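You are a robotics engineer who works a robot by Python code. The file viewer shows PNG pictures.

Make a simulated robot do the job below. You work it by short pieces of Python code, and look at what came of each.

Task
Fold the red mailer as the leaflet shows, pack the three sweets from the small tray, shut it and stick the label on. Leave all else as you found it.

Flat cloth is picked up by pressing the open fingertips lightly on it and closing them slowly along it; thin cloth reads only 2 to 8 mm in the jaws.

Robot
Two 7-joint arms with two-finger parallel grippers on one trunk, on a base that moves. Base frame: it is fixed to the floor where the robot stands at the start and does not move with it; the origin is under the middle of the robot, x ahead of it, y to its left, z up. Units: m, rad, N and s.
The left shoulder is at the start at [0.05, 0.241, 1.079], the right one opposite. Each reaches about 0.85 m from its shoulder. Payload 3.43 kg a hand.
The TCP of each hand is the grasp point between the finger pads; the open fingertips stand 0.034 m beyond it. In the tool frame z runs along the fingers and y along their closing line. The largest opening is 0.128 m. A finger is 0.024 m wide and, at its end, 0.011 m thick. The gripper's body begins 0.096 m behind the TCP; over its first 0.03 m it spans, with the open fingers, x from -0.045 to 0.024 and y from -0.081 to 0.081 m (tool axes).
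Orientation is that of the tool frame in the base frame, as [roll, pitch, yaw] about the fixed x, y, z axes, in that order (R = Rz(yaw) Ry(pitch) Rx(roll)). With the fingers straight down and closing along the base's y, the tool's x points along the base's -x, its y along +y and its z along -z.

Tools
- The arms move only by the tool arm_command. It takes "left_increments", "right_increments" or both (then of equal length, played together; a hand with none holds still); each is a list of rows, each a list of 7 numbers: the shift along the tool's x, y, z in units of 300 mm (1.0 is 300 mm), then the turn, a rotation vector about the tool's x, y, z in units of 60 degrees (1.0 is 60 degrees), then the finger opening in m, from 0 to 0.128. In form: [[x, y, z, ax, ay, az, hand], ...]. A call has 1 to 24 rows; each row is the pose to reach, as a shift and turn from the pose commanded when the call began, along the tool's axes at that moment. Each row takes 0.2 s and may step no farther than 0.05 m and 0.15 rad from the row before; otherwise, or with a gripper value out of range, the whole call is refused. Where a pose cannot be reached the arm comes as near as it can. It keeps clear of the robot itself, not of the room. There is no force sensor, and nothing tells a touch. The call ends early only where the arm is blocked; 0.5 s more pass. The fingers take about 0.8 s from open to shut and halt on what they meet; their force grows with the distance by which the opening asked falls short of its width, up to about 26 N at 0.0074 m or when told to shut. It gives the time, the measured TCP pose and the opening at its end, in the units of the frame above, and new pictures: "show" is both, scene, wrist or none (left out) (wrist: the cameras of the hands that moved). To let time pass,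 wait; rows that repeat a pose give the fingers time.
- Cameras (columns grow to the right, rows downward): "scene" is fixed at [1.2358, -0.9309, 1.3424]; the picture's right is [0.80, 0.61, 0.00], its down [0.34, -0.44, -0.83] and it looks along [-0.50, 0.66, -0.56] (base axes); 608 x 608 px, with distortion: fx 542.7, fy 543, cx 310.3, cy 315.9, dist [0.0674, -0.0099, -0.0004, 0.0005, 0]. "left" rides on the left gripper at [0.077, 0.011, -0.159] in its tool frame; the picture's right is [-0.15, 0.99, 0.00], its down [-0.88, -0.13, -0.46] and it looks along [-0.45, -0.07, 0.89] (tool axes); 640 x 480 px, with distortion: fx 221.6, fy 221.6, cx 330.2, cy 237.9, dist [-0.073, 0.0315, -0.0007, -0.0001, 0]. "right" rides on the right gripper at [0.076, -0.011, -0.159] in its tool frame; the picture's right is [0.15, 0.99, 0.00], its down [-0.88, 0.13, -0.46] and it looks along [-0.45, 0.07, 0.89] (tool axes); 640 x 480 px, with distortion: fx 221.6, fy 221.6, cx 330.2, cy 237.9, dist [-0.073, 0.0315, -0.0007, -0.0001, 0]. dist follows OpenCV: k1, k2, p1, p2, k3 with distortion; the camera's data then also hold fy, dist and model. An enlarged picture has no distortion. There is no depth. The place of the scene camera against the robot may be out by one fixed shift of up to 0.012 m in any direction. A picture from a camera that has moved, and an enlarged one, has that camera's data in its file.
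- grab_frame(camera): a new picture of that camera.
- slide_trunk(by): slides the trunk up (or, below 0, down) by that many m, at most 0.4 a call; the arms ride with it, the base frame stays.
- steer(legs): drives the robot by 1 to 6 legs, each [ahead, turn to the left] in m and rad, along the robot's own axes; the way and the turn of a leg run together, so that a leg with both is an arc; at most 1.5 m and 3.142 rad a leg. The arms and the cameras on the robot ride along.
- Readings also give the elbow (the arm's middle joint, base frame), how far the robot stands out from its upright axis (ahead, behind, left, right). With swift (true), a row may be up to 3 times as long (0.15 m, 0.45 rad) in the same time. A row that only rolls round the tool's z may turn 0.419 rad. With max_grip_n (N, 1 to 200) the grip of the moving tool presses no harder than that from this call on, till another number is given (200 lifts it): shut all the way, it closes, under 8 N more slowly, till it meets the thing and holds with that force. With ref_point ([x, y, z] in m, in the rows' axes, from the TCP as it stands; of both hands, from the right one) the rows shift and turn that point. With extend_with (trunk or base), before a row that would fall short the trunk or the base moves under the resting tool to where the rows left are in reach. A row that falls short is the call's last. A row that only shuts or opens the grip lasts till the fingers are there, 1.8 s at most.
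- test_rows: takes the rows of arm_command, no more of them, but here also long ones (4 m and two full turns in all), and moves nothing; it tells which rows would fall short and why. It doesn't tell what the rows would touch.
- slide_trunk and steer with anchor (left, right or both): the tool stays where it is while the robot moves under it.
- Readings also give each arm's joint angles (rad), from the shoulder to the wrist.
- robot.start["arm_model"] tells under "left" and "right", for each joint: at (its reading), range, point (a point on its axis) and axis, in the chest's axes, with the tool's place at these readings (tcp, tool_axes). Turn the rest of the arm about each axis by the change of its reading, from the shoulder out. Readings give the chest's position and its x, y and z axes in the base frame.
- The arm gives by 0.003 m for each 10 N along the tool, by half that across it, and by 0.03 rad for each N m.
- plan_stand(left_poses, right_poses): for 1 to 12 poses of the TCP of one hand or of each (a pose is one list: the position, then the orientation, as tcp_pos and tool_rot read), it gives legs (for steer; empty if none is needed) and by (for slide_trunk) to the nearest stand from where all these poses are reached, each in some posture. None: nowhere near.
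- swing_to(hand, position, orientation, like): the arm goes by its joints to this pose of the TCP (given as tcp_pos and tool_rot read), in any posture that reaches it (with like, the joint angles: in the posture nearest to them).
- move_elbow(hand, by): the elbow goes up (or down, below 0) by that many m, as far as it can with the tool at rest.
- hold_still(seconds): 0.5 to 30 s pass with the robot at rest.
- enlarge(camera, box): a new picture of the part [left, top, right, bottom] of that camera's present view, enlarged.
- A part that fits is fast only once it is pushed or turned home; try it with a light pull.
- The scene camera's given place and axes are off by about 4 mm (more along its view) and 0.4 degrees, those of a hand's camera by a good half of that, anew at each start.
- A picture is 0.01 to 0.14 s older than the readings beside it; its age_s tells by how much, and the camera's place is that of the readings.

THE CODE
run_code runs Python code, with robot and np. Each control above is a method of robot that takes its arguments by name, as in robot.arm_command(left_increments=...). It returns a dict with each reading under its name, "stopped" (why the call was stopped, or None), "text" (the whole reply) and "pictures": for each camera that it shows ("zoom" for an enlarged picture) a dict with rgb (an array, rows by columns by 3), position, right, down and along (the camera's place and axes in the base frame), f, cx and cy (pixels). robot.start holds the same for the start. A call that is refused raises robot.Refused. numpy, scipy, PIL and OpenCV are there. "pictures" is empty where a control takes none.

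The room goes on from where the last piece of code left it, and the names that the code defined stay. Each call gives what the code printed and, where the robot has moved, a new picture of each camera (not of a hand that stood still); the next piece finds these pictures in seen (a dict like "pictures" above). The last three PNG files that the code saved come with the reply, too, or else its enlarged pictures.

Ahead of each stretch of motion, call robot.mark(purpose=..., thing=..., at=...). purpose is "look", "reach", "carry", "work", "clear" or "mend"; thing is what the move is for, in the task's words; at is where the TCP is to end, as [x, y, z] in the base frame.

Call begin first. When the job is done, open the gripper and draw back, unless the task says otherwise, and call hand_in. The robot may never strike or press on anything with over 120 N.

Request:
begin()

```text
The code runs in /workdir/runs/start0.
t: 0.0
left_tcp_pos: [0.4358, -0.0597, 0.9762]
left_tool_rot: [3.141, 0.0, -3.138]
left_gripper_width: 0.1282
left_joint angles: [1.777, -0.003, -1.398, 1.309, -1.414, 1.787, -1.791]
left_elbow: [0.3517, 0.2184, 1.1438]
right_tcp_pos: [0.3212, -0.3937, 0.9852]
right_tool_rot: [3.141, 0.001, 3.14]
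right_gripper_width: 0.1283
right_joint angles: [0.169, 2.157, -0.019, 2.084, 2.159, -1.436, 0.415]
right_elbow: [0.0379, -0.5003, 1.2498]
trunk travel left (down, up): [-0.25, 0.151]
robot x, y, heading: [0.0006, -0.0009, -0.004]
stands out: [0.481, 0.28, 0.292, 0.573]
chest position: [-0.0005, -0.0005, 1.0792]
chest axes: [[1.0, 0.0, 0.0], [0.0, 1.0, 0.0], [0.0, 0.0, 1.0]]
at 0 s; pictures: scene, right, left
```

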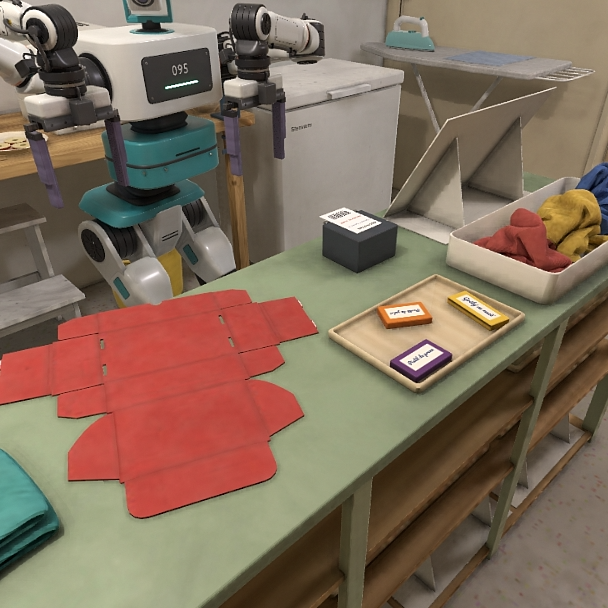

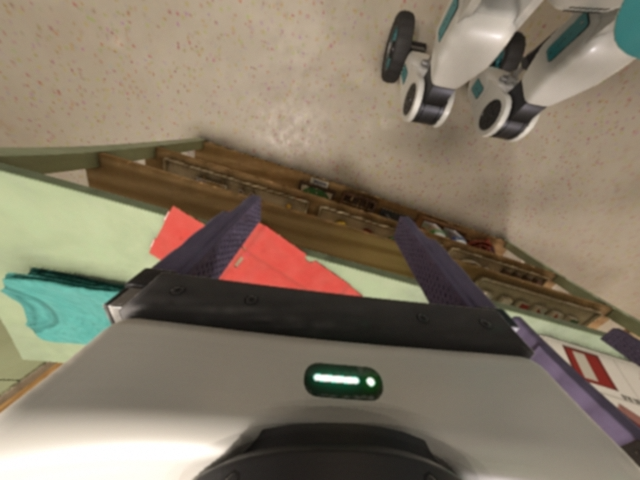

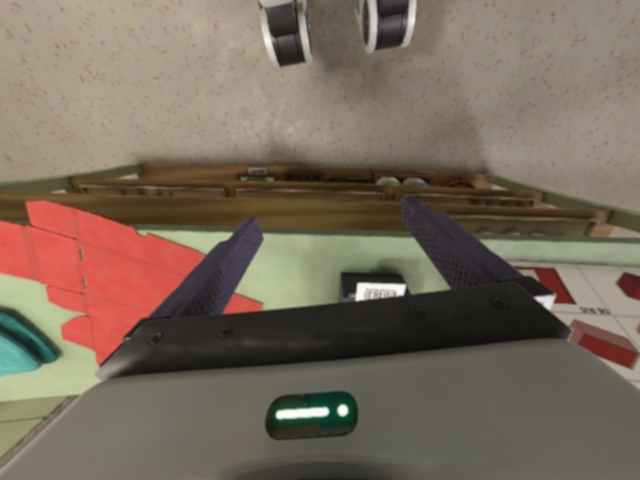

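```python
import numpy as np, cv2, json
from PIL import Image
s=robot.start
print(s.keys())
for k,v in s.items():
    if k not in('pictures',): print(k,v)
for c,p in s['pictures'].items():
    print(c,{k:v for k,v in p.items() if k!='rgb'})
r=robot.enlarge(camera='scene',box=[0,260,340,540]); Image.fromarray(r['pictures']['zoom']['rgb']).save('a.png')
print({k:v for k,v in r['pictures']['zoom'].items() if k!='rgb'}, r['pictures']['zoom']['rgb'].shape)
r=robot.enlarge(camera='scene',box=[300,180,540,420]); Image.fromarray(r['pictures']['zoom']['rgb']).save('b.png')
r=robot.enlarge(camera='left',box=[480,230,640,390]); Image.fromarray(r['pictures']['zoom']['rgb']).save('c.png')
```

```text
dict_keys(['stopped', 'text', 't', 'left_tcp_pos', 'left_tool_rot', 'left_gripper_width', 'left_joint angles', 'left_elbow', 'right_tcp_pos', 'right_tool_rot', 'right_gripper_width', 'right_joint angles', 'right_elbow', 'trunk travel left (down, up)', 'robot x, y, heading', 'stands out', 'chest position', 'chest axes', 'pictures', 'arm_model'])
stopped None
text t: 0.0
left_tcp_pos: [0.4358, -0.0597, 0.9762]
left_tool_rot: [3.141, 0.0, -3.138]
left_gripper_width: 0.1282
left_joint angles: [1.777, -0.003, -1.398, 1.309, -1.414, 1.787, -1.791]
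left_elbow: [0.3517, 0.2184, 1.1438]
right_tcp_pos: [0.3212, -0.3937, 0.9852]
right_tool_rot: [3.141, 0.001, 3.14]
right_gripper_width: 0.1283
right_joint angles: [0.169, 2.157, -0.019, 2.084, 2.159, -1.436, 0.415]
right_elbow: [0.0379, -0.5003, 1.2498]
trunk travel left (down, up): [-0.25, 0.151]
robot x, y, heading: [0.0006, -0.0009, -0.004]
stands out: [0.481, 0.28, 0.292, 0.573]
chest position: [-0.0005, -0.0005, 1.0792]
chest axes: [[1.0, 0.0, 0.0], [0.0, 1.0, 0.0], [0.0, 0.0, 1.0]]
t 0.0
left_tcp_pos [0.4358, -0.0597, 0.9762]
left_tool_rot [3.141, 0.0, -3.138]
left_gripper_width 0.1282
left_joint angles [1.777, -0.003, -1.398, 1.309, -1.414, 1.787, -1.791]
left_elbow [0.3517, 0.2184, 1.1438]
right_tcp_pos [0.3212, -0.3937, 0.9852]
right_tool_rot [3.141, 0.001, 3.14]
right_gripper_width 0.1283
right_joint angles [0.169, 2.157, -0.019, 2.084, 2.159, -1.436, 0.415]
right_elbow [0.0379, -0.5003, 1.2498]
trunk travel left (down, up) [-0.25, 0.151]
robot x, y, heading [0.0006, -0.0009, -0.004]
stands out [0.481, 0.28, 0.292, 0.573]
chest position [-0.0005, -0.0005, 1.0792]
chest axes [[1.0, 0.0, 0.0], [0.0, 1.0, 0.0], [0.0, 0.0, 1.0]]
arm_model {'left': {'at': [1.77587, -0.00419, -1.39836, 1.30952, -1.41302, 1.78652, -1.79158], 'range': [[-1.15192, 2.96706], [-0.40143, 2.56563], [-2.56563, 2.56563], [0.03491, 2.51327], [-2.86234, 2.86234], [-2.00713, 2.00713], [-3.00197, 3.00197]], 'point': [[0.05, 0.1768, 0.0], [0.05, 0.2412, 0.0], [0.141, 0.2408, 0.0189], [0.3527, 0.2202, 0.0665], [0.3925, 0.1337, 0.0901], [0.4364, -0.0606, 0.1338], [0.4364, -0.0607, 0.0788]], 'axis': [[0.0, -1.0, 0.0], [-0.2037, 0.0, 0.979], [-0.979, 0.0041, -0.2037], [0.2, -0.1716, -0.9646], [-0.2153, 0.9528, -0.2142], [0.9754, 0.2204, 0.0001], [-0.0001, 0.0001, 1.0]], 'slides': [False, False, False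, False, False, False, False], 'tcp': [0.4365, -0.0607, -0.1022], 'tool_axes': [[-1.0, -0.0016, -0.0001], [-0.0016, 1.0, -0.0001], [0.0001, -0.0001, -1.0]]}, 'right': {'at': [0.17, 2.15635, -0.01833, 2.08427, 2.15932, -1.43693, 0.41609], 'range': [[-1.15192, 2.96706], [-0.40143, 2.56563], [-2.56563, 2.56563], [0.03491, 2.51327], [-2.86234, 2.86234], [-2.00713, 2.00713], [-3.00197, 3.00197]], 'point': [[0.05, -0.1767, 0.0], [0.05, -0.2411, 0.0], [0.0413, -0.3187, 0.0507], [0.0408, -0.4997, 0.172], [0.1359, -0.4759, 0.1702], [0.3208, -0.3942, 0.143], [0.3208, -0.3942, 0.088]], 'axis': [[0.0, -1.0, 0.0], [-0.9856, 0.0, -0.1692], [-0.0935, -0.8334, 0.5447], [-0.1229, 0.5526, 0.8243], [0.9066, 0.4005, -0.1333], [0.4041, -0.9147, -0.0001], [0.0, 0.0001, -1.0]], 'slides': [False, False, False, False, False, False, False], 'tcp': [0.3208, -0.3942, -0.093], 'tool_axes': [[-1.0, 0.0001, 0.0], [0.0001, 1.0, 0.0001], [0.0, 0.0001, -1.0]]}}
scene {'position': array([ 1.2358, -0.9309,  1.3424]), 'right': array([0.7953, 0.6062, 0.    ]), 'down': array([ 0.3383, -0.4437, -0.8299]), 'along': array([-0.5031,  0.66  , -0.558 ]), 'f': 542.7, 'cx': 310.3, 'cy': 315.9, 'fy': 543.0, 'dist': array([ 0.0674, -0.0099, -0.0004,  0.0005,  0.    ]), 'model': 'radial', 'age_s': 0.034}
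right {'position': array([ 0.2443, -0.4055,  1.1455]), 'right': array([-1.455e-01,  9.893e-01,  3.000e-04]), 'down': array([0.8804, 0.1293, 0.4562]), 'along': array([ 0.4513,  0.0665, -0.8899]), 'f': 221.6, 'cx': 330.2, 'cy': 237.9, 'fy': 221.6, 'dist': array([-0.073 ,  0.0315, -0.0007, -0.0001,  0.    ]), 'model': 'radial', 'age_s': 0.023}
left {'position': array([ 0.3601, -0.0505,  1.1366]), 'right': array([1.442e-01, 9.896e-01, 9.000e-04]), 'down': array([ 0.8811, -0.1288,  0.4552]), 'along': array([ 0.4505, -0.0648, -0.8904]), 'f': 221.6, 'cx': 330.2, 'cy': 237.9, 'fy': 221.6, 'dist': array([-0.073 ,  0.0315, -0.0007, -0.0001,  0.    ]), 'model': 'radial', 'age_s': 0.019}
{'position': array([ 1.2358, -0.9309,  1.3424]), 'right': array([0.7953, 0.6062, 0.    ]), 'down': array([ 0.3383, -0.4437, -0.8299]), 'along': array([-0.5031,  0.66  , -0.558 ]), 'f': 988.3, 'cx': 553.9, 'cy': 152.9, 'age_s': 0.034} (608, 608, 3)
at 0 s; pictures: a.png, b.png, c.png
```

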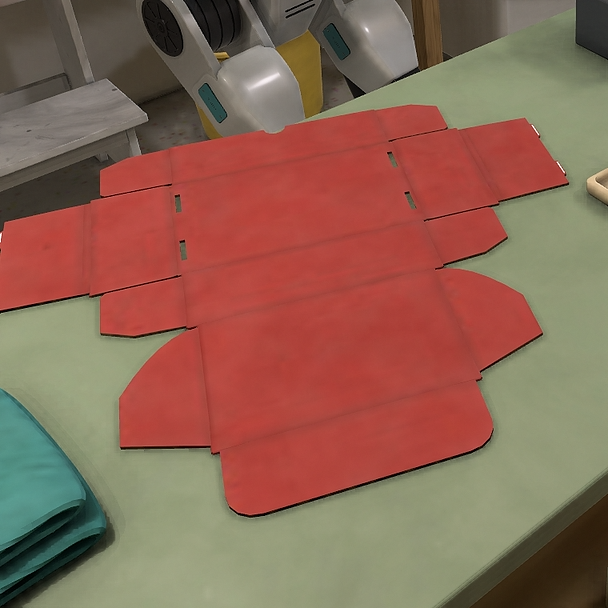

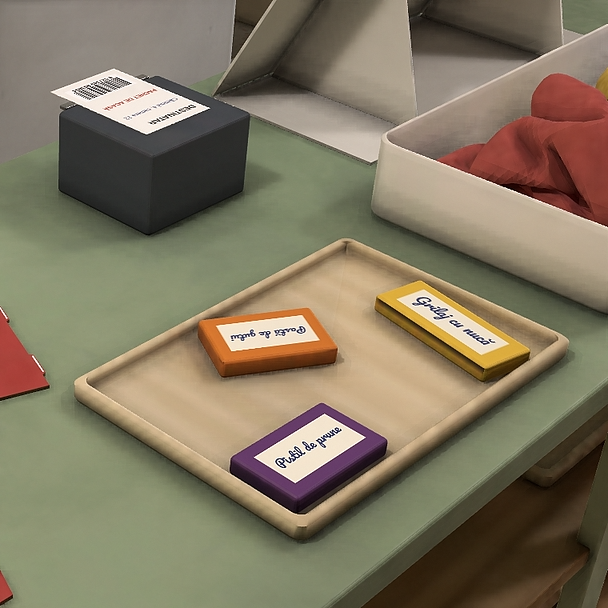

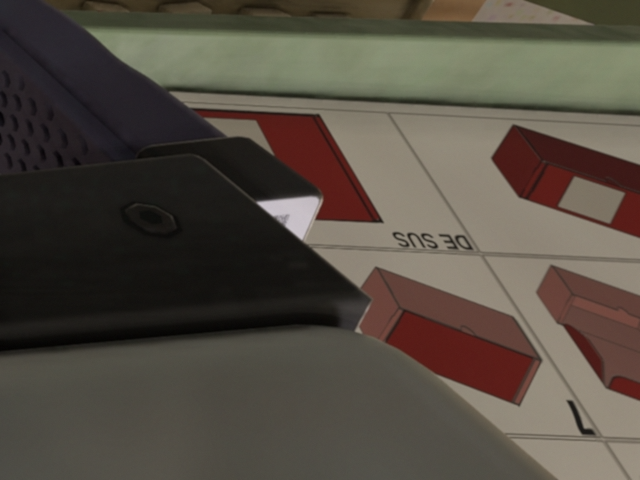

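```python
from scipy.spatial.transform import Rotation as Rot
def ray(p,u,v):
    f=p['f']; fy=p.get('fy',f)
    if 'dist' in p and p['dist'] is not None:
        K=np.array([[f,0,p['cx']],[0,fy,p['cy']],[0,0,1.]])
        xy=cv2.undistortPointsIter(np.array([[[u,v]]],float),K,np.array(p['dist'],float),None,None,(3,100,1e-9))[0,0]
    else: xy=np.array([(u-p['cx'])/f,(v-p['cy'])/fy])
    d=np.array(p['along'])+xy[0]*np.array(p['right'])+xy[1]*np.array(p['down'])
    return np.array(p['position'],float),d/np.linalg.norm(d)
def onz(p,u,v,z):
    o,d=ray(p,u,v); return o+d*(z-o[2])/d[2]
def proj(p,X):
    X=np.atleast_2d(np.array(X,float))-np.array(p['position'])
    c=np.stack([X@p['right'],X@p['down'],X@p['along']],1)
    x=c[:,0]/c[:,2]; y=c[:,1]/c[:,2]
    if 'dist' in p and p['dist'] is not None:
        k1,k2,p1,p2,k3=p['dist']; r2=x*x+y*y
        g=1+k1*r2+k2*r2*r2+k3*r2**3
        x,y=x*g+2*p1*x*y+p2*(r2+2*x*x), y*g+p1*(r2+2*y*y)+2*p2*x*y
    return np.stack([x*p['f']+p['cx'],y*p.get('fy',p['f'])+p['cy']],1)
def tri(*obs):
    A=np.zeros((3,3));b=np.zeros(3);rs=[]
    for p,u,v in obs:
        o,d=ray(p,u,v); M=np.eye(3)-np.outer(d,d);A+=M;b+=M@o;rs.append((o,d))
    X=np.linalg.solve(A,b)
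    return X,[float(np.linalg.norm(np.cross(X-o,d))) for o,d in rs]
def zoom(cam,box,name=None):
    p=robot.enlarge(camera=cam,box=[int(b) for b in box])['pictures']['zoom']
    if name: Image.fromarray(p['rgb']).save(name)
    return p
np.set_printoptions(precision=4,suppress=True,linewidth=160)
zl=zoom('left',[0,180,280,390],'a.png')
zr=zoom('right',[130,180,370,360],'b.png')
zl2=zoom('left',[320,240,440,330],'c.png')
```

```text
at 0 s; pictures: a.png, b.png, c.png
```

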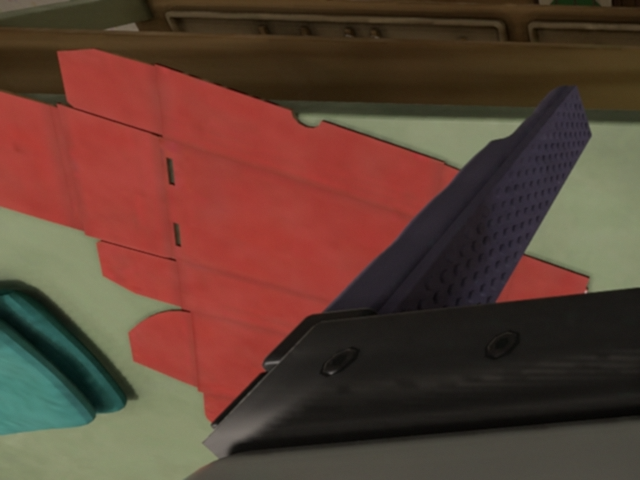

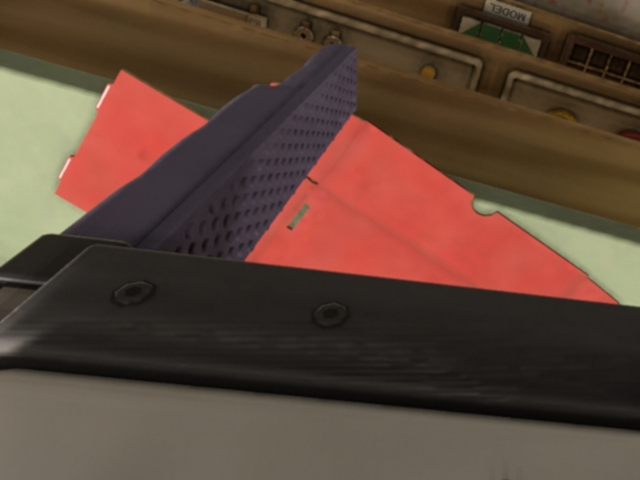

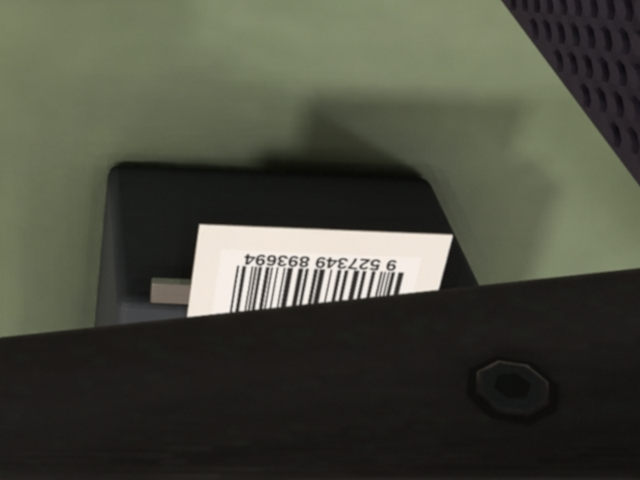

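```python
zs=zoom('scene',[0,260,340,540])
zs2=zoom('scene',[300,180,540,420])
print(tri((zs,178,203),(zl,170,171),(zr,298,217)))
print(tri((zs,178,203),(zl,170,171)))
print(tri((zs,178,203),(zr,298,217)))
print(tri((zs,183,250),(zl,177,235)))
print(tri((zs,274,132),(zl,308,127),(zr,484,214)))
print(tri((zs,101,169),(zl,59,52)))
print(tri((zs,526,118),(zl,589,277)))
print('label',tri((zs2,50,92),(zl2,199,224)),tri((zs2,116,69),(zl2,453,235)))
z1=zoom('scene',[0,290,150,440],'a.png')
z2=zoom('scene',[190,270,340,420],'b.png')
z3=zoom('scene',[50,370,320,540],'c.png')
```

```text
(array([ 0.5048, -0.5514,  0.7869]), [0.002293003397822435, 0.002226468771493879, 0.003570454542271287])
(array([ 0.505 , -0.5543,  0.7869]), [0.0006401803364405084, 0.0006401803364404733])
(array([ 0.5052, -0.5508,  0.7854]), [0.00268907678139199, 0.0026890767813918834])
(array([ 0.5679, -0.5934,  0.7871]), [0.0006086574535081288, 0.0006086574535083085])
(array([ 0.4808, -0.4144,  0.7879]), [0.0050429507750988775, 0.0019447564864596262, 0.005239221500124044])
(array([ 0.3979, -0.5666,  0.7871]), [0.00018836610765299208, 0.0001883661076529619])
(array([ 0.671 , -0.239 ,  0.7869]), [8.331098183225642e-05, 8.331098183240984e-05])
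label (array([ 0.5823, -0.0403,  0.8614]), [0.0018660565748239105, 0.0018660565748238754]) (array([0.5983, 0.0357, 0.8611]), [0.0013328981827431046, 0.0013328981827430786])
at 0 s; pictures: a.png, b.png, c.png
```

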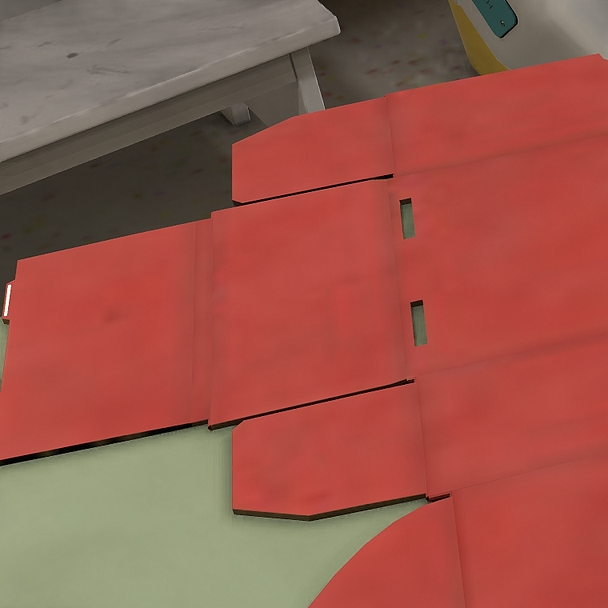

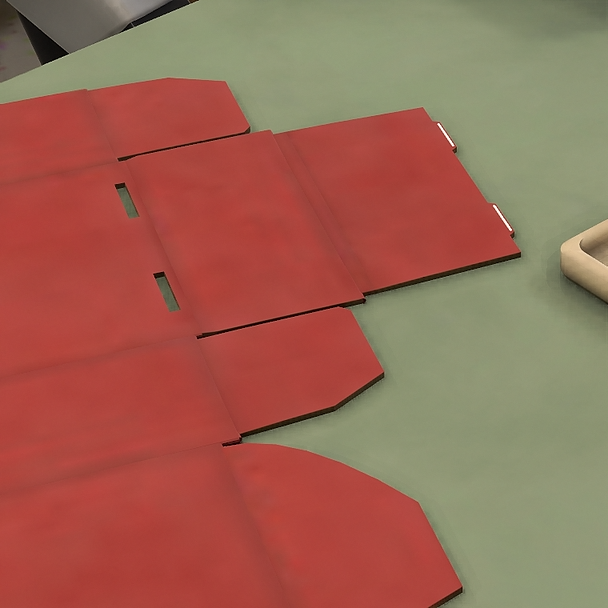

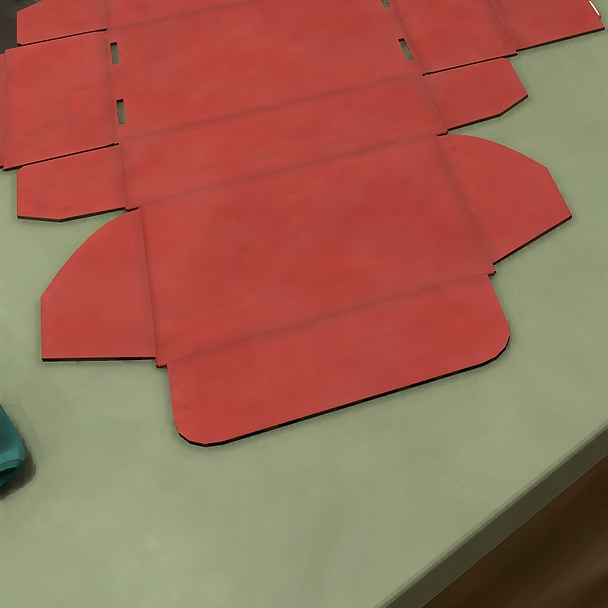

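```python
def mosaic_tiles(cam='scene',box=(0,0,608,608),size=110):
    ts=[]
    xs=list(range(box[0],box[2]-size+1,size-10))+[box[2]-size]
    ys=list(range(box[1],box[3]-size+1,size-10))+[box[3]-size]
    for x in xs:
        for y in ys:
            ts.append(zoom(cam,[x,y,x+size,y+size]))
    return ts
def rect(ts,O,ex,ey,w,h,res):
    # image col along ex, row along ey
    W=int(w/res);H=int(h/res)
    cc,rr=np.meshgrid(np.arange(W),np.arange(H))
    X=np.array(O)+cc.reshape(-1,1)*res*np.array(ex)+rr.reshape(-1,1)*res*np.array(ey)
    out=np.zeros((H,W,3),np.uint8)
    for p in ts:
        uv=proj(p,X).astype(np.float32).reshape(H,W,2)
        hh,ww=p['rgb'].shape[:2]
        front=((X-p['position'])@p['along']>0.01).reshape(H,W)
        m=(uv[...,0]>1)&(uv[...,0]<ww-2)&(uv[...,1]>1)&(uv[...,1]<hh-2)&front
        im=cv2.remap(np.ascontiguousarray(p['rgb']),uv[...,0],uv[...,1],cv2.INTER_LINEAR)
        out[m]=im[m]
    return out
import time
t0=time.time()
T0=mosaic_tiles('scene',(0,150,608,560),150)
print(len(T0),time.time()-t0)
im=rect(T0,[1.05,0.25,0.787],[0,-1,0],[-1,0,0],1.1,0.7,0.001)
im2=im.copy()
for x in np.arange(0.4,1.05,0.1):
    r=int(round((1.05-x)/0.001)); cv2.line(im2,(0,r),(1100,r),(0,0,255),1); cv2.putText(im2,'%.1f'%x,(2,r-2),0,0.5,(255,255,0),1)
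for y in np.arange(-0.8,0.25,0.1):
    c=int(round((0.25-y)/0.001)); cv2.line(im2,(c,0),(c,700),(0,0,255),1); cv2.putText(im2,'%.1f'%y,(c+2,14),0,0.5,(255,255,0),1)
Image.fromarray(im2).save('a.png')
```

```text
15 10.846435785293579
at 0 s; pictures: a.png
```

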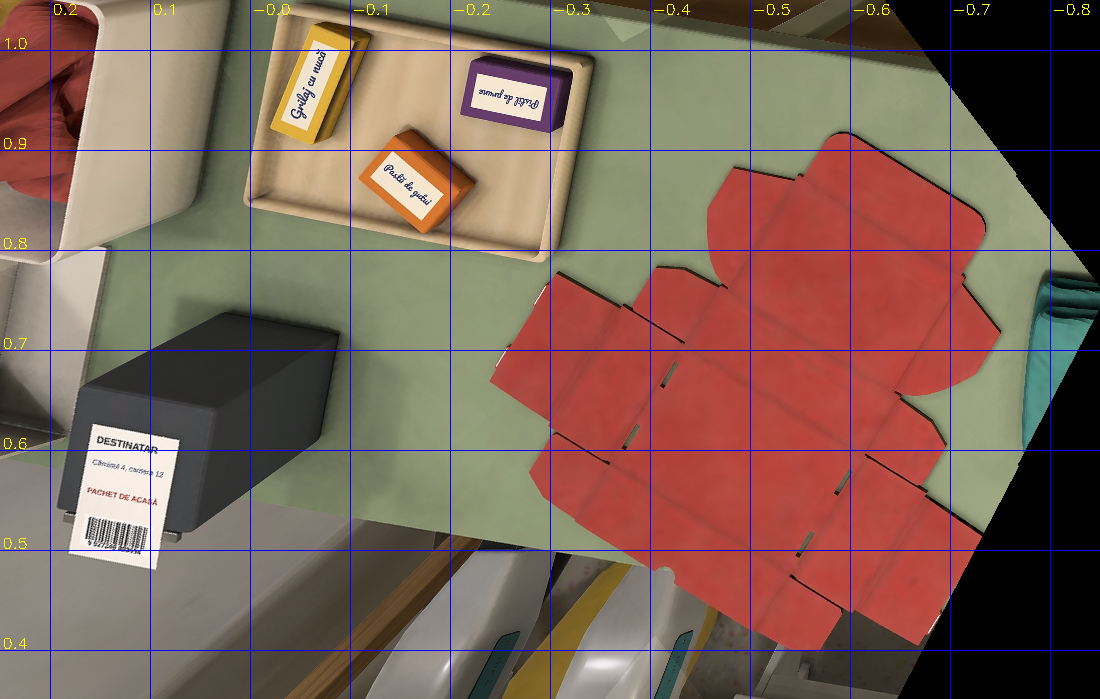

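```python
T1=mosaic_tiles('scene',(0,270,340,540),104)
print(len(T1))
def pz(p,u,v,z=0.787): return onz(p,u,v,z)
a=pz(zs,178,203);b=pz(zs,183,250);c=pz(zs,393,159);d=pz(zs,410,200)
print(a,b,c,d)
ctr=(a+b+c+d)/4; ev=(c+d-a-b); ev/=np.linalg.norm(ev); th=np.arctan2(ev[1],ev[0])-np.pi/2
print(ctr,np.degrees(th))
def frame(th): return np.array([np.cos(th),np.sin(th),0]),np.array([-np.sin(th),np.cos(th),0])
eu,ev=frame(th)
def topview(ts,ctr,th,u0,u1,v0,v1,res,z=None,grid=0.05):
    eu,ev=frame(th); c=np.array(ctr,float).copy()
    if z is not None: c[2]=z
    im=rect(ts,c+eu*u1+ev*v1,-ev,-eu,v1-v0,u1-u0,res)
    im=np.ascontiguousarray(im)
    if grid:
        for u in np.arange(np.ceil(u0/grid)*grid,u1,grid):
            r=int(round((u1-u)/res)); 
            for cc in range(0,im.shape[1],8): cv2.line(im,(cc,r),(cc+1,r),(0,0,255),1)
            cv2.putText(im,'%d'%round(u*1000),(2,r-2),0,0.45,(255,255,0),1)
        for v in np.arange(np.ceil(v0/grid)*grid,v1,grid):
            c_=int(round((v1-v)/res)); 
            for rr in range(0,im.shape[0],8): cv2.line(im,(c_,rr),(c_,rr+1),(0,0,255),1)
            cv2.putText(im,'%d'%round(v*1000),(c_+2,14),0,0.45,(255,255,0),1)
    return im
im=topview(T1,ctr,th,-0.16,0.38,-0.29,0.29,0.0005)
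Image.fromarray(im).save('a.png')
```

```text
12
[ 0.5061 -0.5543  0.787 ] [ 0.5686 -0.5932  0.787 ] [ 0.614 -0.38   0.787] [ 0.6755 -0.4191  0.787 ]
[ 0.591  -0.4866  0.787 ] -31.67629435621784
at 0 s; pictures: a.png
```

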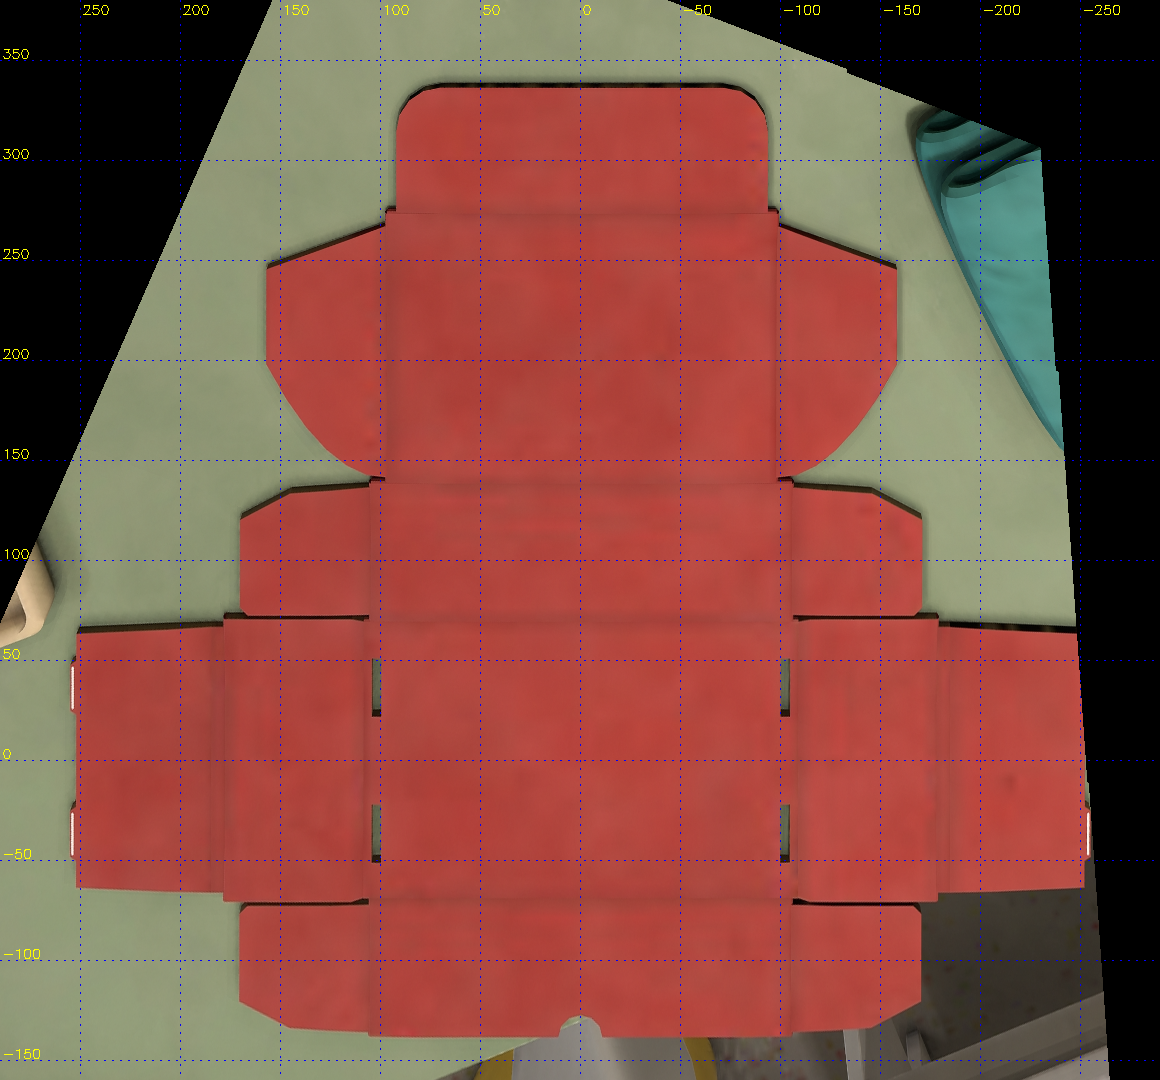

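```python
z1=zoom('scene',[370,70,580,280],'a.png')
z2=zoom('left',[440,180,640,400],'b.png')
z3=zoom('right',[520,290,640,440],'c.png')
AM=robot.start['arm_model']
def fk(hand,q,all=False):
    m=AM[hand]; R=np.eye(3); t=np.zeros(3); pts=[];axs=[]
    for i in range(7):
        a=np.array(m['axis'][i]);a=a/np.linalg.norm(a);p=np.array(m['point'][i])
        pts.append(R@p+t);axs.append(R@a)
        Ri=Rot.from_rotvec(a*(q[i]-m['at'][i])).as_matrix()
        t=R@(p-Ri@p)+t; R=R@Ri
    P=R@np.array(m['tcp'])+t; Rt=R@np.array(m['tool_axes']).T
    if all: return P,Rt,np.array(pts),np.array(axs)
    return P,Rt
for h in('left','right'):
    P,Rt,pts,axs=fk(h,np.zeros(7),True); print(h,P,Rt,pts,axs,sep='\n')
```

```text
left
[ 0.05    0.2414 -0.846 ]
[[-1.     -0.0002  0.0001]
 [-0.0002  1.      0.0002]
 [-0.0001  0.0002 -1.    ]]
[[ 0.05    0.1768  0.    ]
 [ 0.05    0.2412  0.    ]
 [ 0.05    0.2412 -0.0929]
 [ 0.07    0.2413 -0.31  ]
 [ 0.05    0.2412 -0.406 ]
 [ 0.05    0.2413 -0.61  ]
 [ 0.0499  0.2413 -0.665 ]]
[[ 0.     -1.      0.    ]
 [ 1.      0.      0.0001]
 [-0.0001 -0.0001  1.    ]
 [ 0.     -1.     -0.0001]
 [-0.0001 -0.0002  1.    ]
 [ 0.0001 -1.     -0.0002]
 [-0.0001 -0.0002  1.    ]]
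right
[ 0.0499 -0.2411 -0.846 ]
[[-1.      0.0001 -0.0002]
 [ 0.0001  1.     -0.    ]
 [ 0.0002 -0.     -1.    ]]
[[ 0.05   -0.1767  0.    ]
 [ 0.05   -0.2411  0.    ]
 [ 0.05   -0.2411 -0.0931]
 [ 0.07   -0.2411 -0.3101]
 [ 0.05   -0.2411 -0.406 ]
 [ 0.05   -0.2411 -0.61  ]
 [ 0.05   -0.2411 -0.665 ]]
[[ 0.     -1.      0.    ]
 [-1.      0.     -0.    ]
 [ 0.     -0.     -1.    ]
 [ 0.     -1.      0.0001]
 [-0.0001 -0.0001 -1.    ]
 [-0.0001 -1.      0.    ]
 [-0.0002 -0.     -1.    ]]
at 0 s; pictures: a.png, b.png, c.png
```

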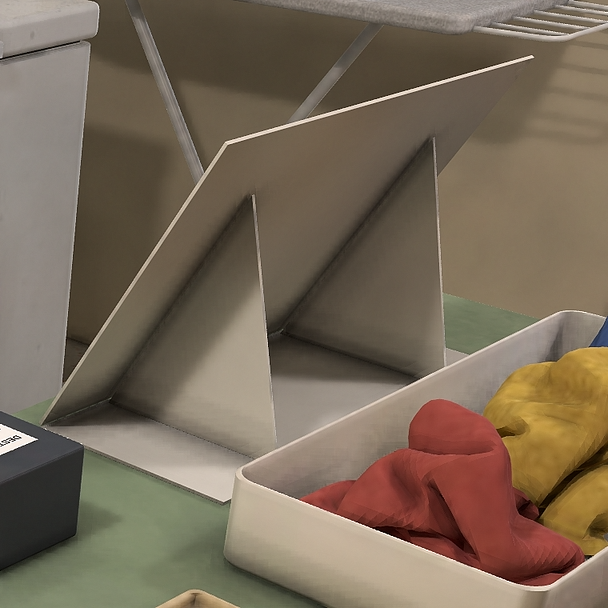

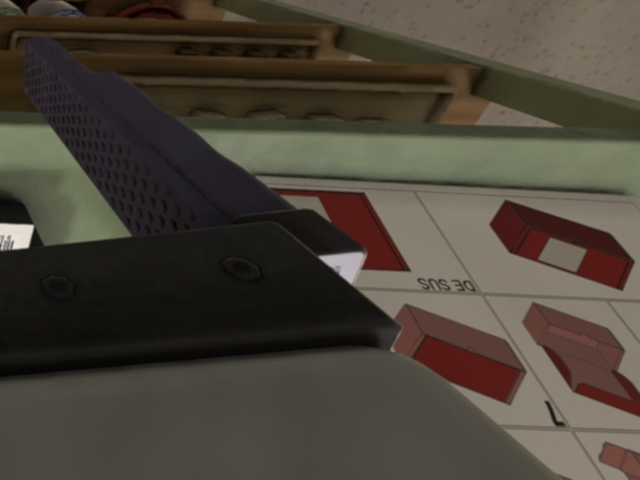

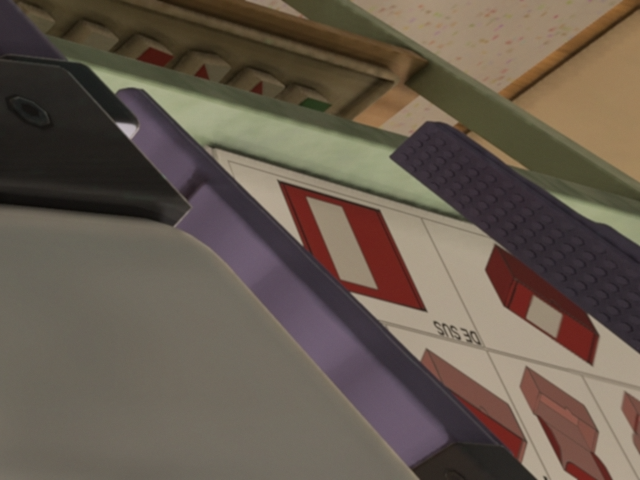

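```python
Lc,e=tri((z1,42,424),(z2,257,178),(z3,213,148)); print(Lc,e)
print(onz(z2,628,196,0.787), onz(z1,222,502,0.786))
b2=onz(z2,628,196,Lc[2]); dl=(b2-Lc)/np.linalg.norm(b2-Lc); print(dl,np.degrees(np.arctan2(dl[1],dl[0])))
o,d=ray(z1,226,143); Ltop=o+d*((Lc-o)@dl)/(d@dl); print(Ltop)
print(onz(z1,533,57,Ltop[2]))
CH=np.array(robot.start['chest position'])
def rpy(R): return Rot.from_matrix(R).as_euler('xyz')
def Rm(r): return Rot.from_euler('xyz',r).as_matrix()
# table edges
for uv in[(250,265),(320,240),(200,286)]: print('near',onz(robot.start['pictures']['scene'],*uv,0.784))
for uv in[(200,608),(350,482),(560,318)]: print('far',onz(robot.start['pictures']['scene'],*uv,0.784))
pl=robot.start['pictures']['left']
for uv in[(150,230),(300,232),(500,237),(630,240)]: print('nearL',onz(pl,*uv,0.784))
```

```text
[0.6174 0.2098 0.7905] [0.018196280736361186, 0.03386203272121632, 0.0216701471057779]
[0.7088 0.6002 0.787 ] [0.8009 0.1448 0.786 ]
[0.2232 0.9748 0.    ] 77.10221270405441
[0.7488 0.1797 1.0422]
[0.8348 0.6029 1.0422]
near [ 0.5115 -0.1935  0.784 ]
near [ 0.5587 -0.0056  0.784 ]
near [ 0.4917 -0.3191  0.784 ]
far [ 0.9648 -0.7599  0.784 ]
far [ 0.9998 -0.5387  0.784 ]
far [ 1.0956 -0.0023  0.784 ]
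nearL [ 0.4754 -0.398   0.784 ]
nearL [ 0.5192 -0.1272  0.784 ]
nearL [0.5822 0.2345 0.784 ]
nearL [0.6234 0.4704 0.784 ]
at 0 s; pictures: none, as the robot has not moved
```

```python
C={}; LAST={'r':robot.start}
def sync(r=None,hands=('left','right'),grip=False):
    r=r or LAST['r']
    for h in hands:
        g=C[h][2] if (h in C and not grip) else min(0.128,float(r[h+'_gripper_width']))
        C[h]=(np.array(r[h+'_tcp_pos'],float),Rm(r[h+'_tool_rot']),g)
sync()
def rv(Ra,Rb): return Rot.from_matrix(Ra.T@Rb).as_rotvec()
def interp(a,b,t):
    return (a[0]+(b[0]-a[0])*t, a[1]@Rot.from_rotvec(rv(a[1],b[1])*t).as_matrix(), a[2]+(b[2]-a[2])*t)
def nsteps(a,b,ds=0.04,da=0.13):
    return max(1,int(np.ceil(max(np.linalg.norm(b[0]-a[0])/ds,np.linalg.norm(rv(a[1],b[1]))/da)-1e-6)))
def seg(a,b,n=None,ds=0.04,da=0.13):
    n=n or nsteps(a,b,ds,da)
    return [interp(a,b,(i+1)/n) for i in range(n)]
def path(a,wps,ds=0.04,da=0.13):
    out=[]
    for w in wps:
        out+=seg(a,w,None,ds,da); a=w
    return out
def rows(c,ps):
    return [[*map(float,c[1].T@(p[0]-c[0])/0.3),*map(float,rv(c[1],p[1])/(np.pi/3)),float(np.clip(p[2],0,0.128))] for p in ps]
def report(r):
    s='t=%.1f stopped=%s'%(r['t'],r['stopped'])
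    for h in('left','right'):
        p=np.array(r[h+'_tcp_pos']);R=Rm(r[h+'_tool_rot'])
        s+='\n %s p=%s err(mm)=%s rot(deg)=%s g=%.4f q=%s'%(h,p,np.round((p-C[h][0])*1000,1),np.round(np.degrees(C[h][1]@rv(C[h][1],R)),1),r[h+'_gripper_width'],np.round(r[h+'_joint angles'],2))
    print(s)
def play(L=None,R=None,show='none',verbose=True,**kw):
    L=list(L or []);R=list(R or []); n=max(len(L),len(R))
    if L and R:
        L+= [L[-1]]*(n-len(L)); R+=[R[-1]]*(n-len(R))
    k=int(np.ceil(n/24)); sz=int(np.ceil(n/k))
    for i in range(0,n,sz):
        a={}
        if L: a['left_increments']=rows(C['left'],L[i:i+sz])
        if R: a['right_increments']=rows(C['right'],R[i:i+sz])
        if show!='none': a['show']=show
        r=robot.arm_command(**a,**kw); LAST['r']=r
        if L: C['left']=L[i:i+sz][-1]
        if R: C['right']=R[i:i+sz][-1]
        if r['stopped']:
            print('STOPPED',r['text']); break
    if verbose: report(r)
    return r
def test(L=None,R=None):
    a={}
    def sub(P):
        if len(P)<=24: return P
        return [P[int(round(i))] for i in np.linspace(0,len(P)-1,24)]
    if L and R:
        n=max(len(L),len(R)); L=L+[L[-1]]*(n-len(L)); R=R+[R[-1]]*(n-len(R))
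    if L: a['left_increments']=rows(C['left'],sub(L))
    if R: a['right_increments']=rows(C['right'],sub(R))
    r=robot.test_rows(**a); print(r['text']); return r
def camof(h,p,R):
    base=robot.start['pictures'][h]; p0=np.array(robot.start[h+'_tcp_pos']);R0=Rm(robot.start[h+'_tool_rot'])
    c=dict(base); c['position']=p+R@R0.T@(base['position']-p0)
    for k in('right','down','along'): c[k]=R@R0.T@base[k]
    return c
cor=np.array([[0.63,0.19,0.79],[0.71,0.60,0.79],[0.835,0.60,1.045],[0.75,0.18,1.045]])
p0,R0,g0=C['left']
best=[]
for y in (0.05,0.1,0.15,0.2):
  for ang in range(40,95,5):
    for az in range(0,70,5):
        ax=np.array([np.sin(np.radians(az)),-np.cos(np.radians(az)),0])
        for yaw in(0,15,30):
            R=Rot.from_rotvec(ax*np.radians(ang)).as_matrix()@Rot.from_euler('z',np.radians(yaw)).as_matrix()@R0
            p=np.array([0.43,y,1.02]); uv=proj(camof('left',p,R),cor)
            ok=all(10<u<630 and 10<v<(275 if 255<u<420 else 200) for u,v in uv)
            if ok: best.append((np.linalg.norm(rv(R0,R)),y,ang,az,yaw,np.round(uv)))
best.sort(key=lambda b:b[0])
for b in best[:8]: print(b[:5],b[5].tolist())
```

```text
(np.float64(1.0471975511965976), 0.05, 60, 15, 0) [[354.0, 107.0], [504.0, 84.0], [504.0, 195.0], [381.0, 241.0]]
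(np.float64(1.0471975511965976), 0.05, 60, 20, 0) [[340.0, 112.0], [479.0, 85.0], [489.0, 190.0], [376.0, 243.0]]
(np.float64(1.0471975511965976), 0.05, 60, 25, 0) [[327.0, 119.0], [457.0, 89.0], [475.0, 187.0], [371.0, 245.0]]
(np.float64(1.0471975511965976), 0.05, 60, 30, 0) [[315.0, 128.0], [437.0, 95.0], [462.0, 187.0], [366.0, 249.0]]
(np.float64(1.0471975511965976), 0.05, 60, 35, 0) [[305.0, 137.0], [419.0, 102.0], [451.0, 188.0], [363.0, 254.0]]
(np.float64(1.0471975511965976), 0.05, 60, 40, 0) [[296.0, 148.0], [404.0, 110.0], [441.0, 191.0], [360.0, 260.0]]
(np.float64(1.0471975511965976), 0.05, 60, 45, 0) [[289.0, 160.0], [390.0, 120.0], [432.0, 195.0], [359.0, 267.0]]
(np.float64(1.0471975511965976), 0.1, 60, 20, 0) [[316.0, 120.0], [464.0, 91.0], [476.0, 196.0], [356.0, 252.0]]
at 0 s; pictures: none, as the robot has not moved
```

```python
az=np.radians(35); ax=np.array([np.sin(az),-np.cos(az),0])
R=Rot.from_rotvec(ax*np.radians(66)).as_matrix()@R0
p=np.array([0.46,0.17,1.02]); print(proj(camof('left',p,R),cor))
P=seg(C['left'],(p,R,0.128))
r=test(L=P); print({k:v for k,v in r.items() if k not in('text','pictures')})
```

```text
[[233.9931 143.0827]
 [382.6322  90.1883]
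 [420.1173 186.8501]
 [315.5969 273.691 ]]
every row is in reach
{'stopped': None, 'every row is in reach': ''}
at 0 s; pictures: scene
```

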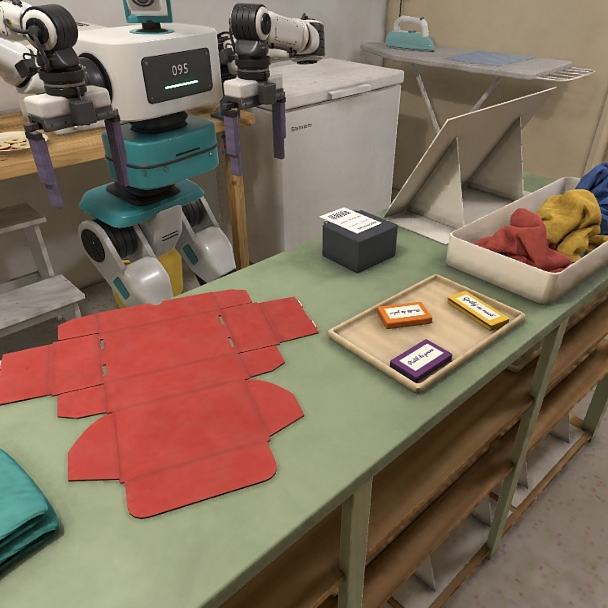

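```python
robot.mark(purpose='look',thing='leaflet',at=p.tolist())
r=play(L=P)
pl=robot.grab_frame(camera='left')['pictures']['left']
uv=proj(pl,cor); print(uv)
zz=zoom('left',[uv[:,0].min()-20,uv[:,1].min()-20,uv[:,0].max()+20,uv[:,1].max()+20],'a.png')
```

```text
t=2.3 stopped=None
 left p=[0.4605 0.17   1.02  ] err(mm)=[0.5 0.  0. ] rot(deg)=[-0.1 -0.4 -0.4] g=0.1282 q=[ 2.36  0.22 -2.11  2.23 -1.89  1.76 -1.31]
 right p=[ 0.3211 -0.3937  0.9852] err(mm)=[-0.1  0.   0. ] rot(deg)=[0. 0. 0.] g=0.1283 q=[ 0.17  2.15 -0.02  2.08  2.16 -1.44  0.42]
[[233.8255 141.7699]
 [383.7299  88.1317]
 [420.8052 185.7005]
 [315.4062 272.6218]]
at 2 s; pictures: scene, left, a.png
```

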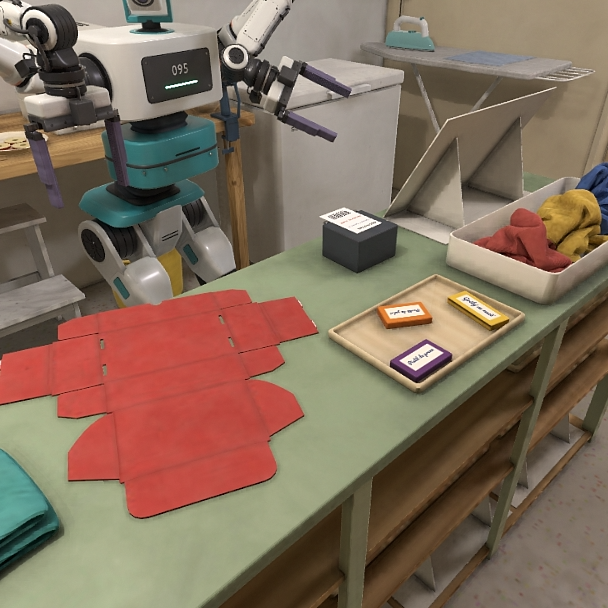

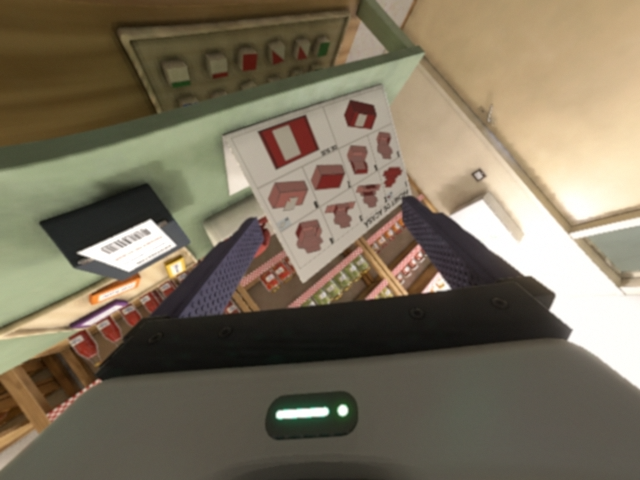

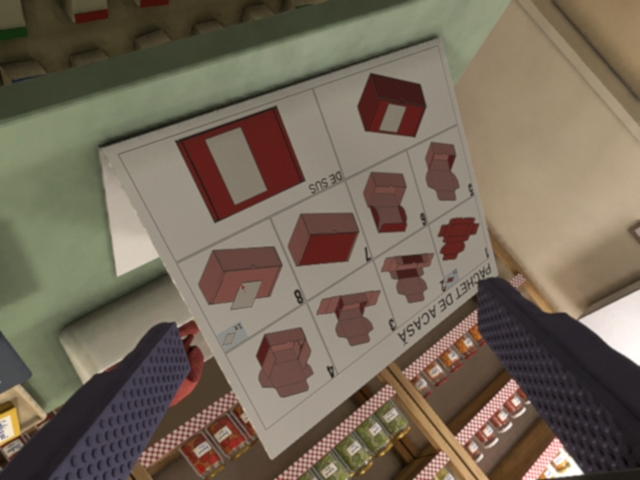

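```python
TL=mosaic_tiles('left',(215,75,425,290),70)
print(len(TL))
# corners in zz: BR(99,149) BL(441,38) TL(500,280) TR(271,459)
A=onz(zz,99,149,0.787);B=onz(zz,441,38,0.787); print(A,B)
dl=(B-A)/np.linalg.norm(B-A); o,d=ray(zz,271,459); Tt=o+d*((A-o)@dl)/(d@dl); print(Tt)
up=(Tt-A); hgt=np.linalg.norm(up); up/=hgt; wid=np.linalg.norm(B-A); print(wid,hgt)
im=rect(TL,B+up*hgt,-dl,-up,wid,hgt,0.00025)
print(im.shape)
H,W=im.shape[:2]
Image.fromarray(im[:int(H*0.66),:W//2+20]).save('a.png')
Image.fromarray(im[:int(H*0.66),W//2-20:]).save('b.png')
Image.fromarray(im[int(H*0.6):]).save('c.png')
LEAF=im
```

```text
16
[0.6094 0.177  0.787 ] [0.6989 0.5943 0.787 ]
[0.7503 0.1468 1.0454]
0.42677823218565036 0.2958444004949722
(1183, 1707, 3)
at 2 s; pictures: a.png, b.png, c.png
```

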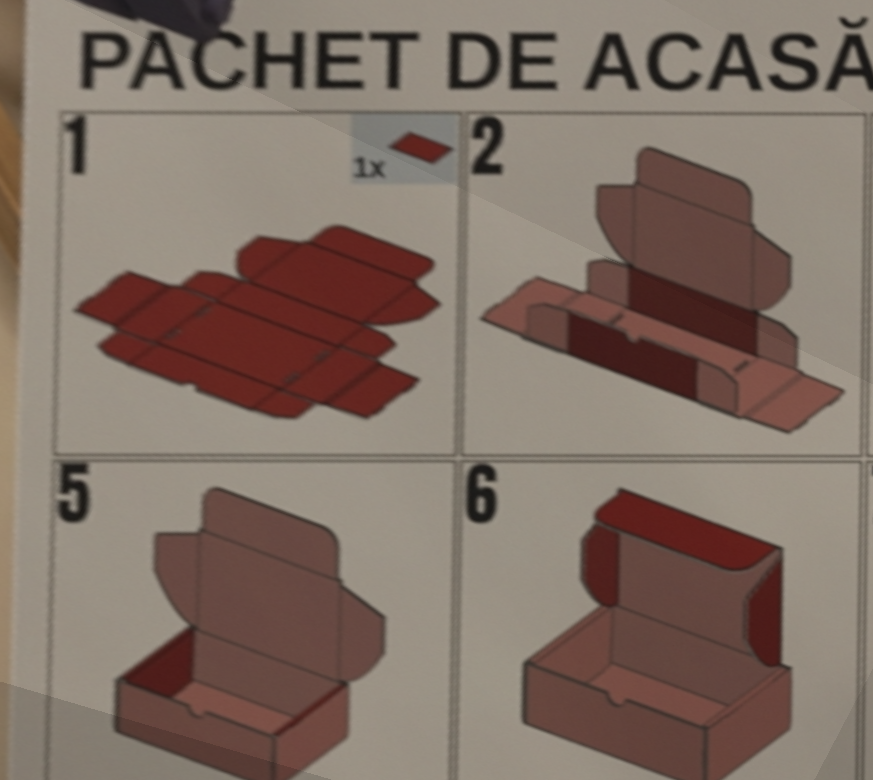

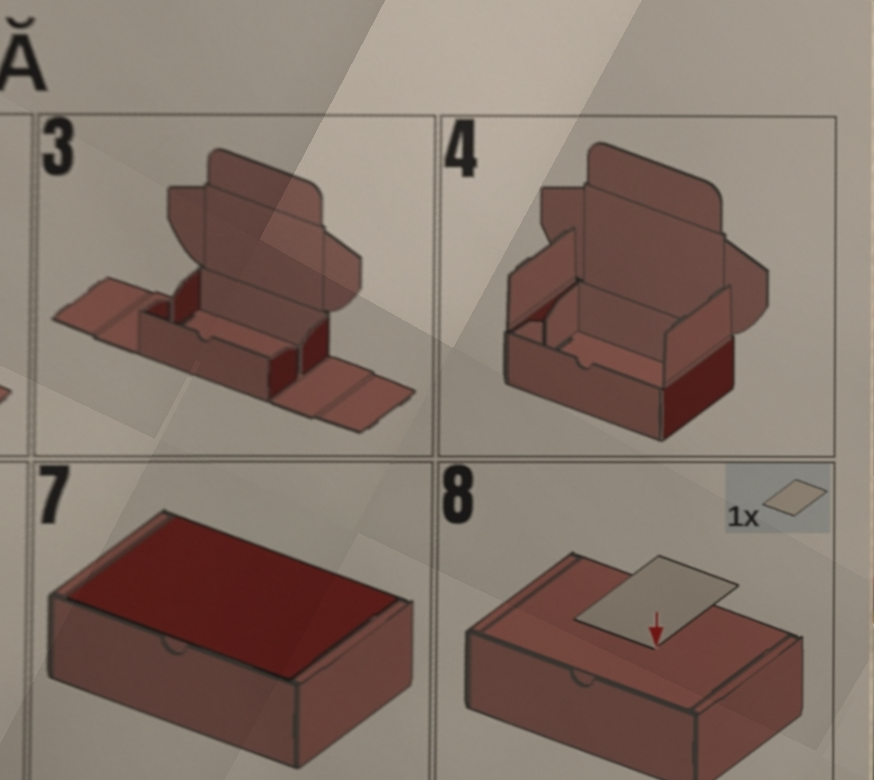

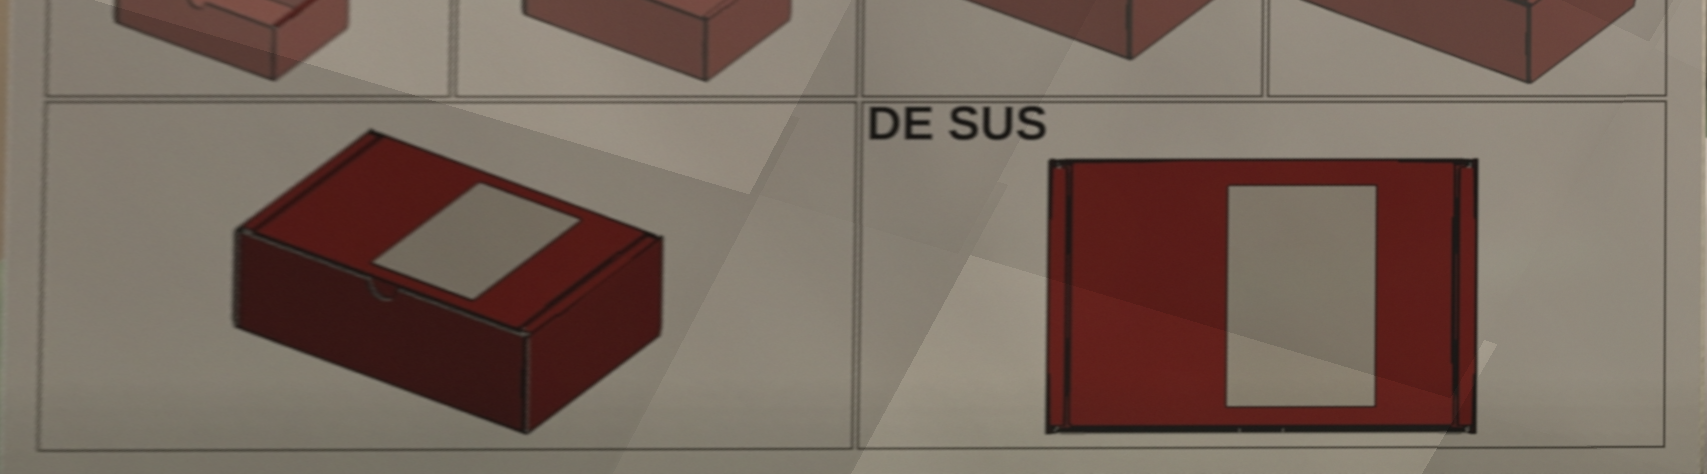

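```python
ps=robot.start['pictures']['scene']; pl0=robot.start['pictures']['left']; pr0=robot.start['pictures']['right']
print('kneeR',tri((pl0,286,45),(pr0,430,104),(ps,152,285)))
print('kneeL',tri((pl0,390,28),(pr0,512,120),(ps,220,255)))
print('wheel',onz(pr0,398,48,0.1),onz(pr0,388,82,0.1),onz(pr0,410,12,0.1))
for z in(0,0.2,0.25,0.45,0.5): print('stool',z,onz(ps,82,295,z),onz(ps,0,322,z),onz(ps,45,215,z))
for z in(0.7,0.8,0.9): print('woodtable',z,onz(ps,0,155,z),onz(ps,235,110,z))
print('table foot',onz(pr0,205,140,0),onz(pl0,140,165,0),onz(pl0,487,175,0))
print(LAST['r']['stands out'])
zoom('scene',[0,0,330,330],'a.png')
Image.fromarray(cv2.resize(pr0['rgb'],None,fx=2,fy=2)).save('b.png')
```

```text
kneeR (array([ 0.1625, -0.1626,  0.5714]), [0.05507821828644568, 0.023199667853323967, 0.043364190785293535])
kneeL (array([0.1716, 0.0571, 0.5747]), [0.04628552844657285, 0.03552288140887385, 0.02790316601750728])
wheel [-0.0618 -0.1907  0.1   ] [ 0.0499 -0.2007  0.1   ] [-0.165  -0.1767  0.1   ]
stool 0 [-0.9237  0.1517  0.    ] [-1.0015 -0.1854  0.    ] [-1.8933  0.5538  0.    ]
stool 0.2 [-0.602  -0.0096  0.2   ] [-0.6682 -0.2964  0.2   ] [-1.4271  0.3326  0.2   ]
stool 0.25 [-0.5215 -0.0499  0.25  ] [-0.5849 -0.3242  0.25  ] [-1.3105  0.2773  0.25  ]
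stool 0.45 [-0.1998 -0.2112  0.45  ] [-0.2515 -0.4353  0.45  ] [-0.8443  0.0561  0.45  ]
stool 0.5 [-0.1194 -0.2515  0.5   ] [-0.1682 -0.463   0.5   ] [-0.7278  0.0008  0.5   ]
woodtable 0.7 [-0.8737 -0.0225  0.7   ] [-0.6893  1.0044  0.7   ]
woodtable 0.8 [-0.5454 -0.1639  0.8   ] [-0.3896  0.7032  0.8   ]
woodtable 0.9 [-0.217  -0.3053  0.9   ] [-0.09    0.4019  0.9   ]
table foot [ 0.3857 -0.9986  0.    ] [ 0.3822 -1.0333  0.    ] [0.6909 0.7239 0.    ]
[0.514, 0.28, 0.364, 0.573]
at 2 s; pictures: a.png, b.png
```

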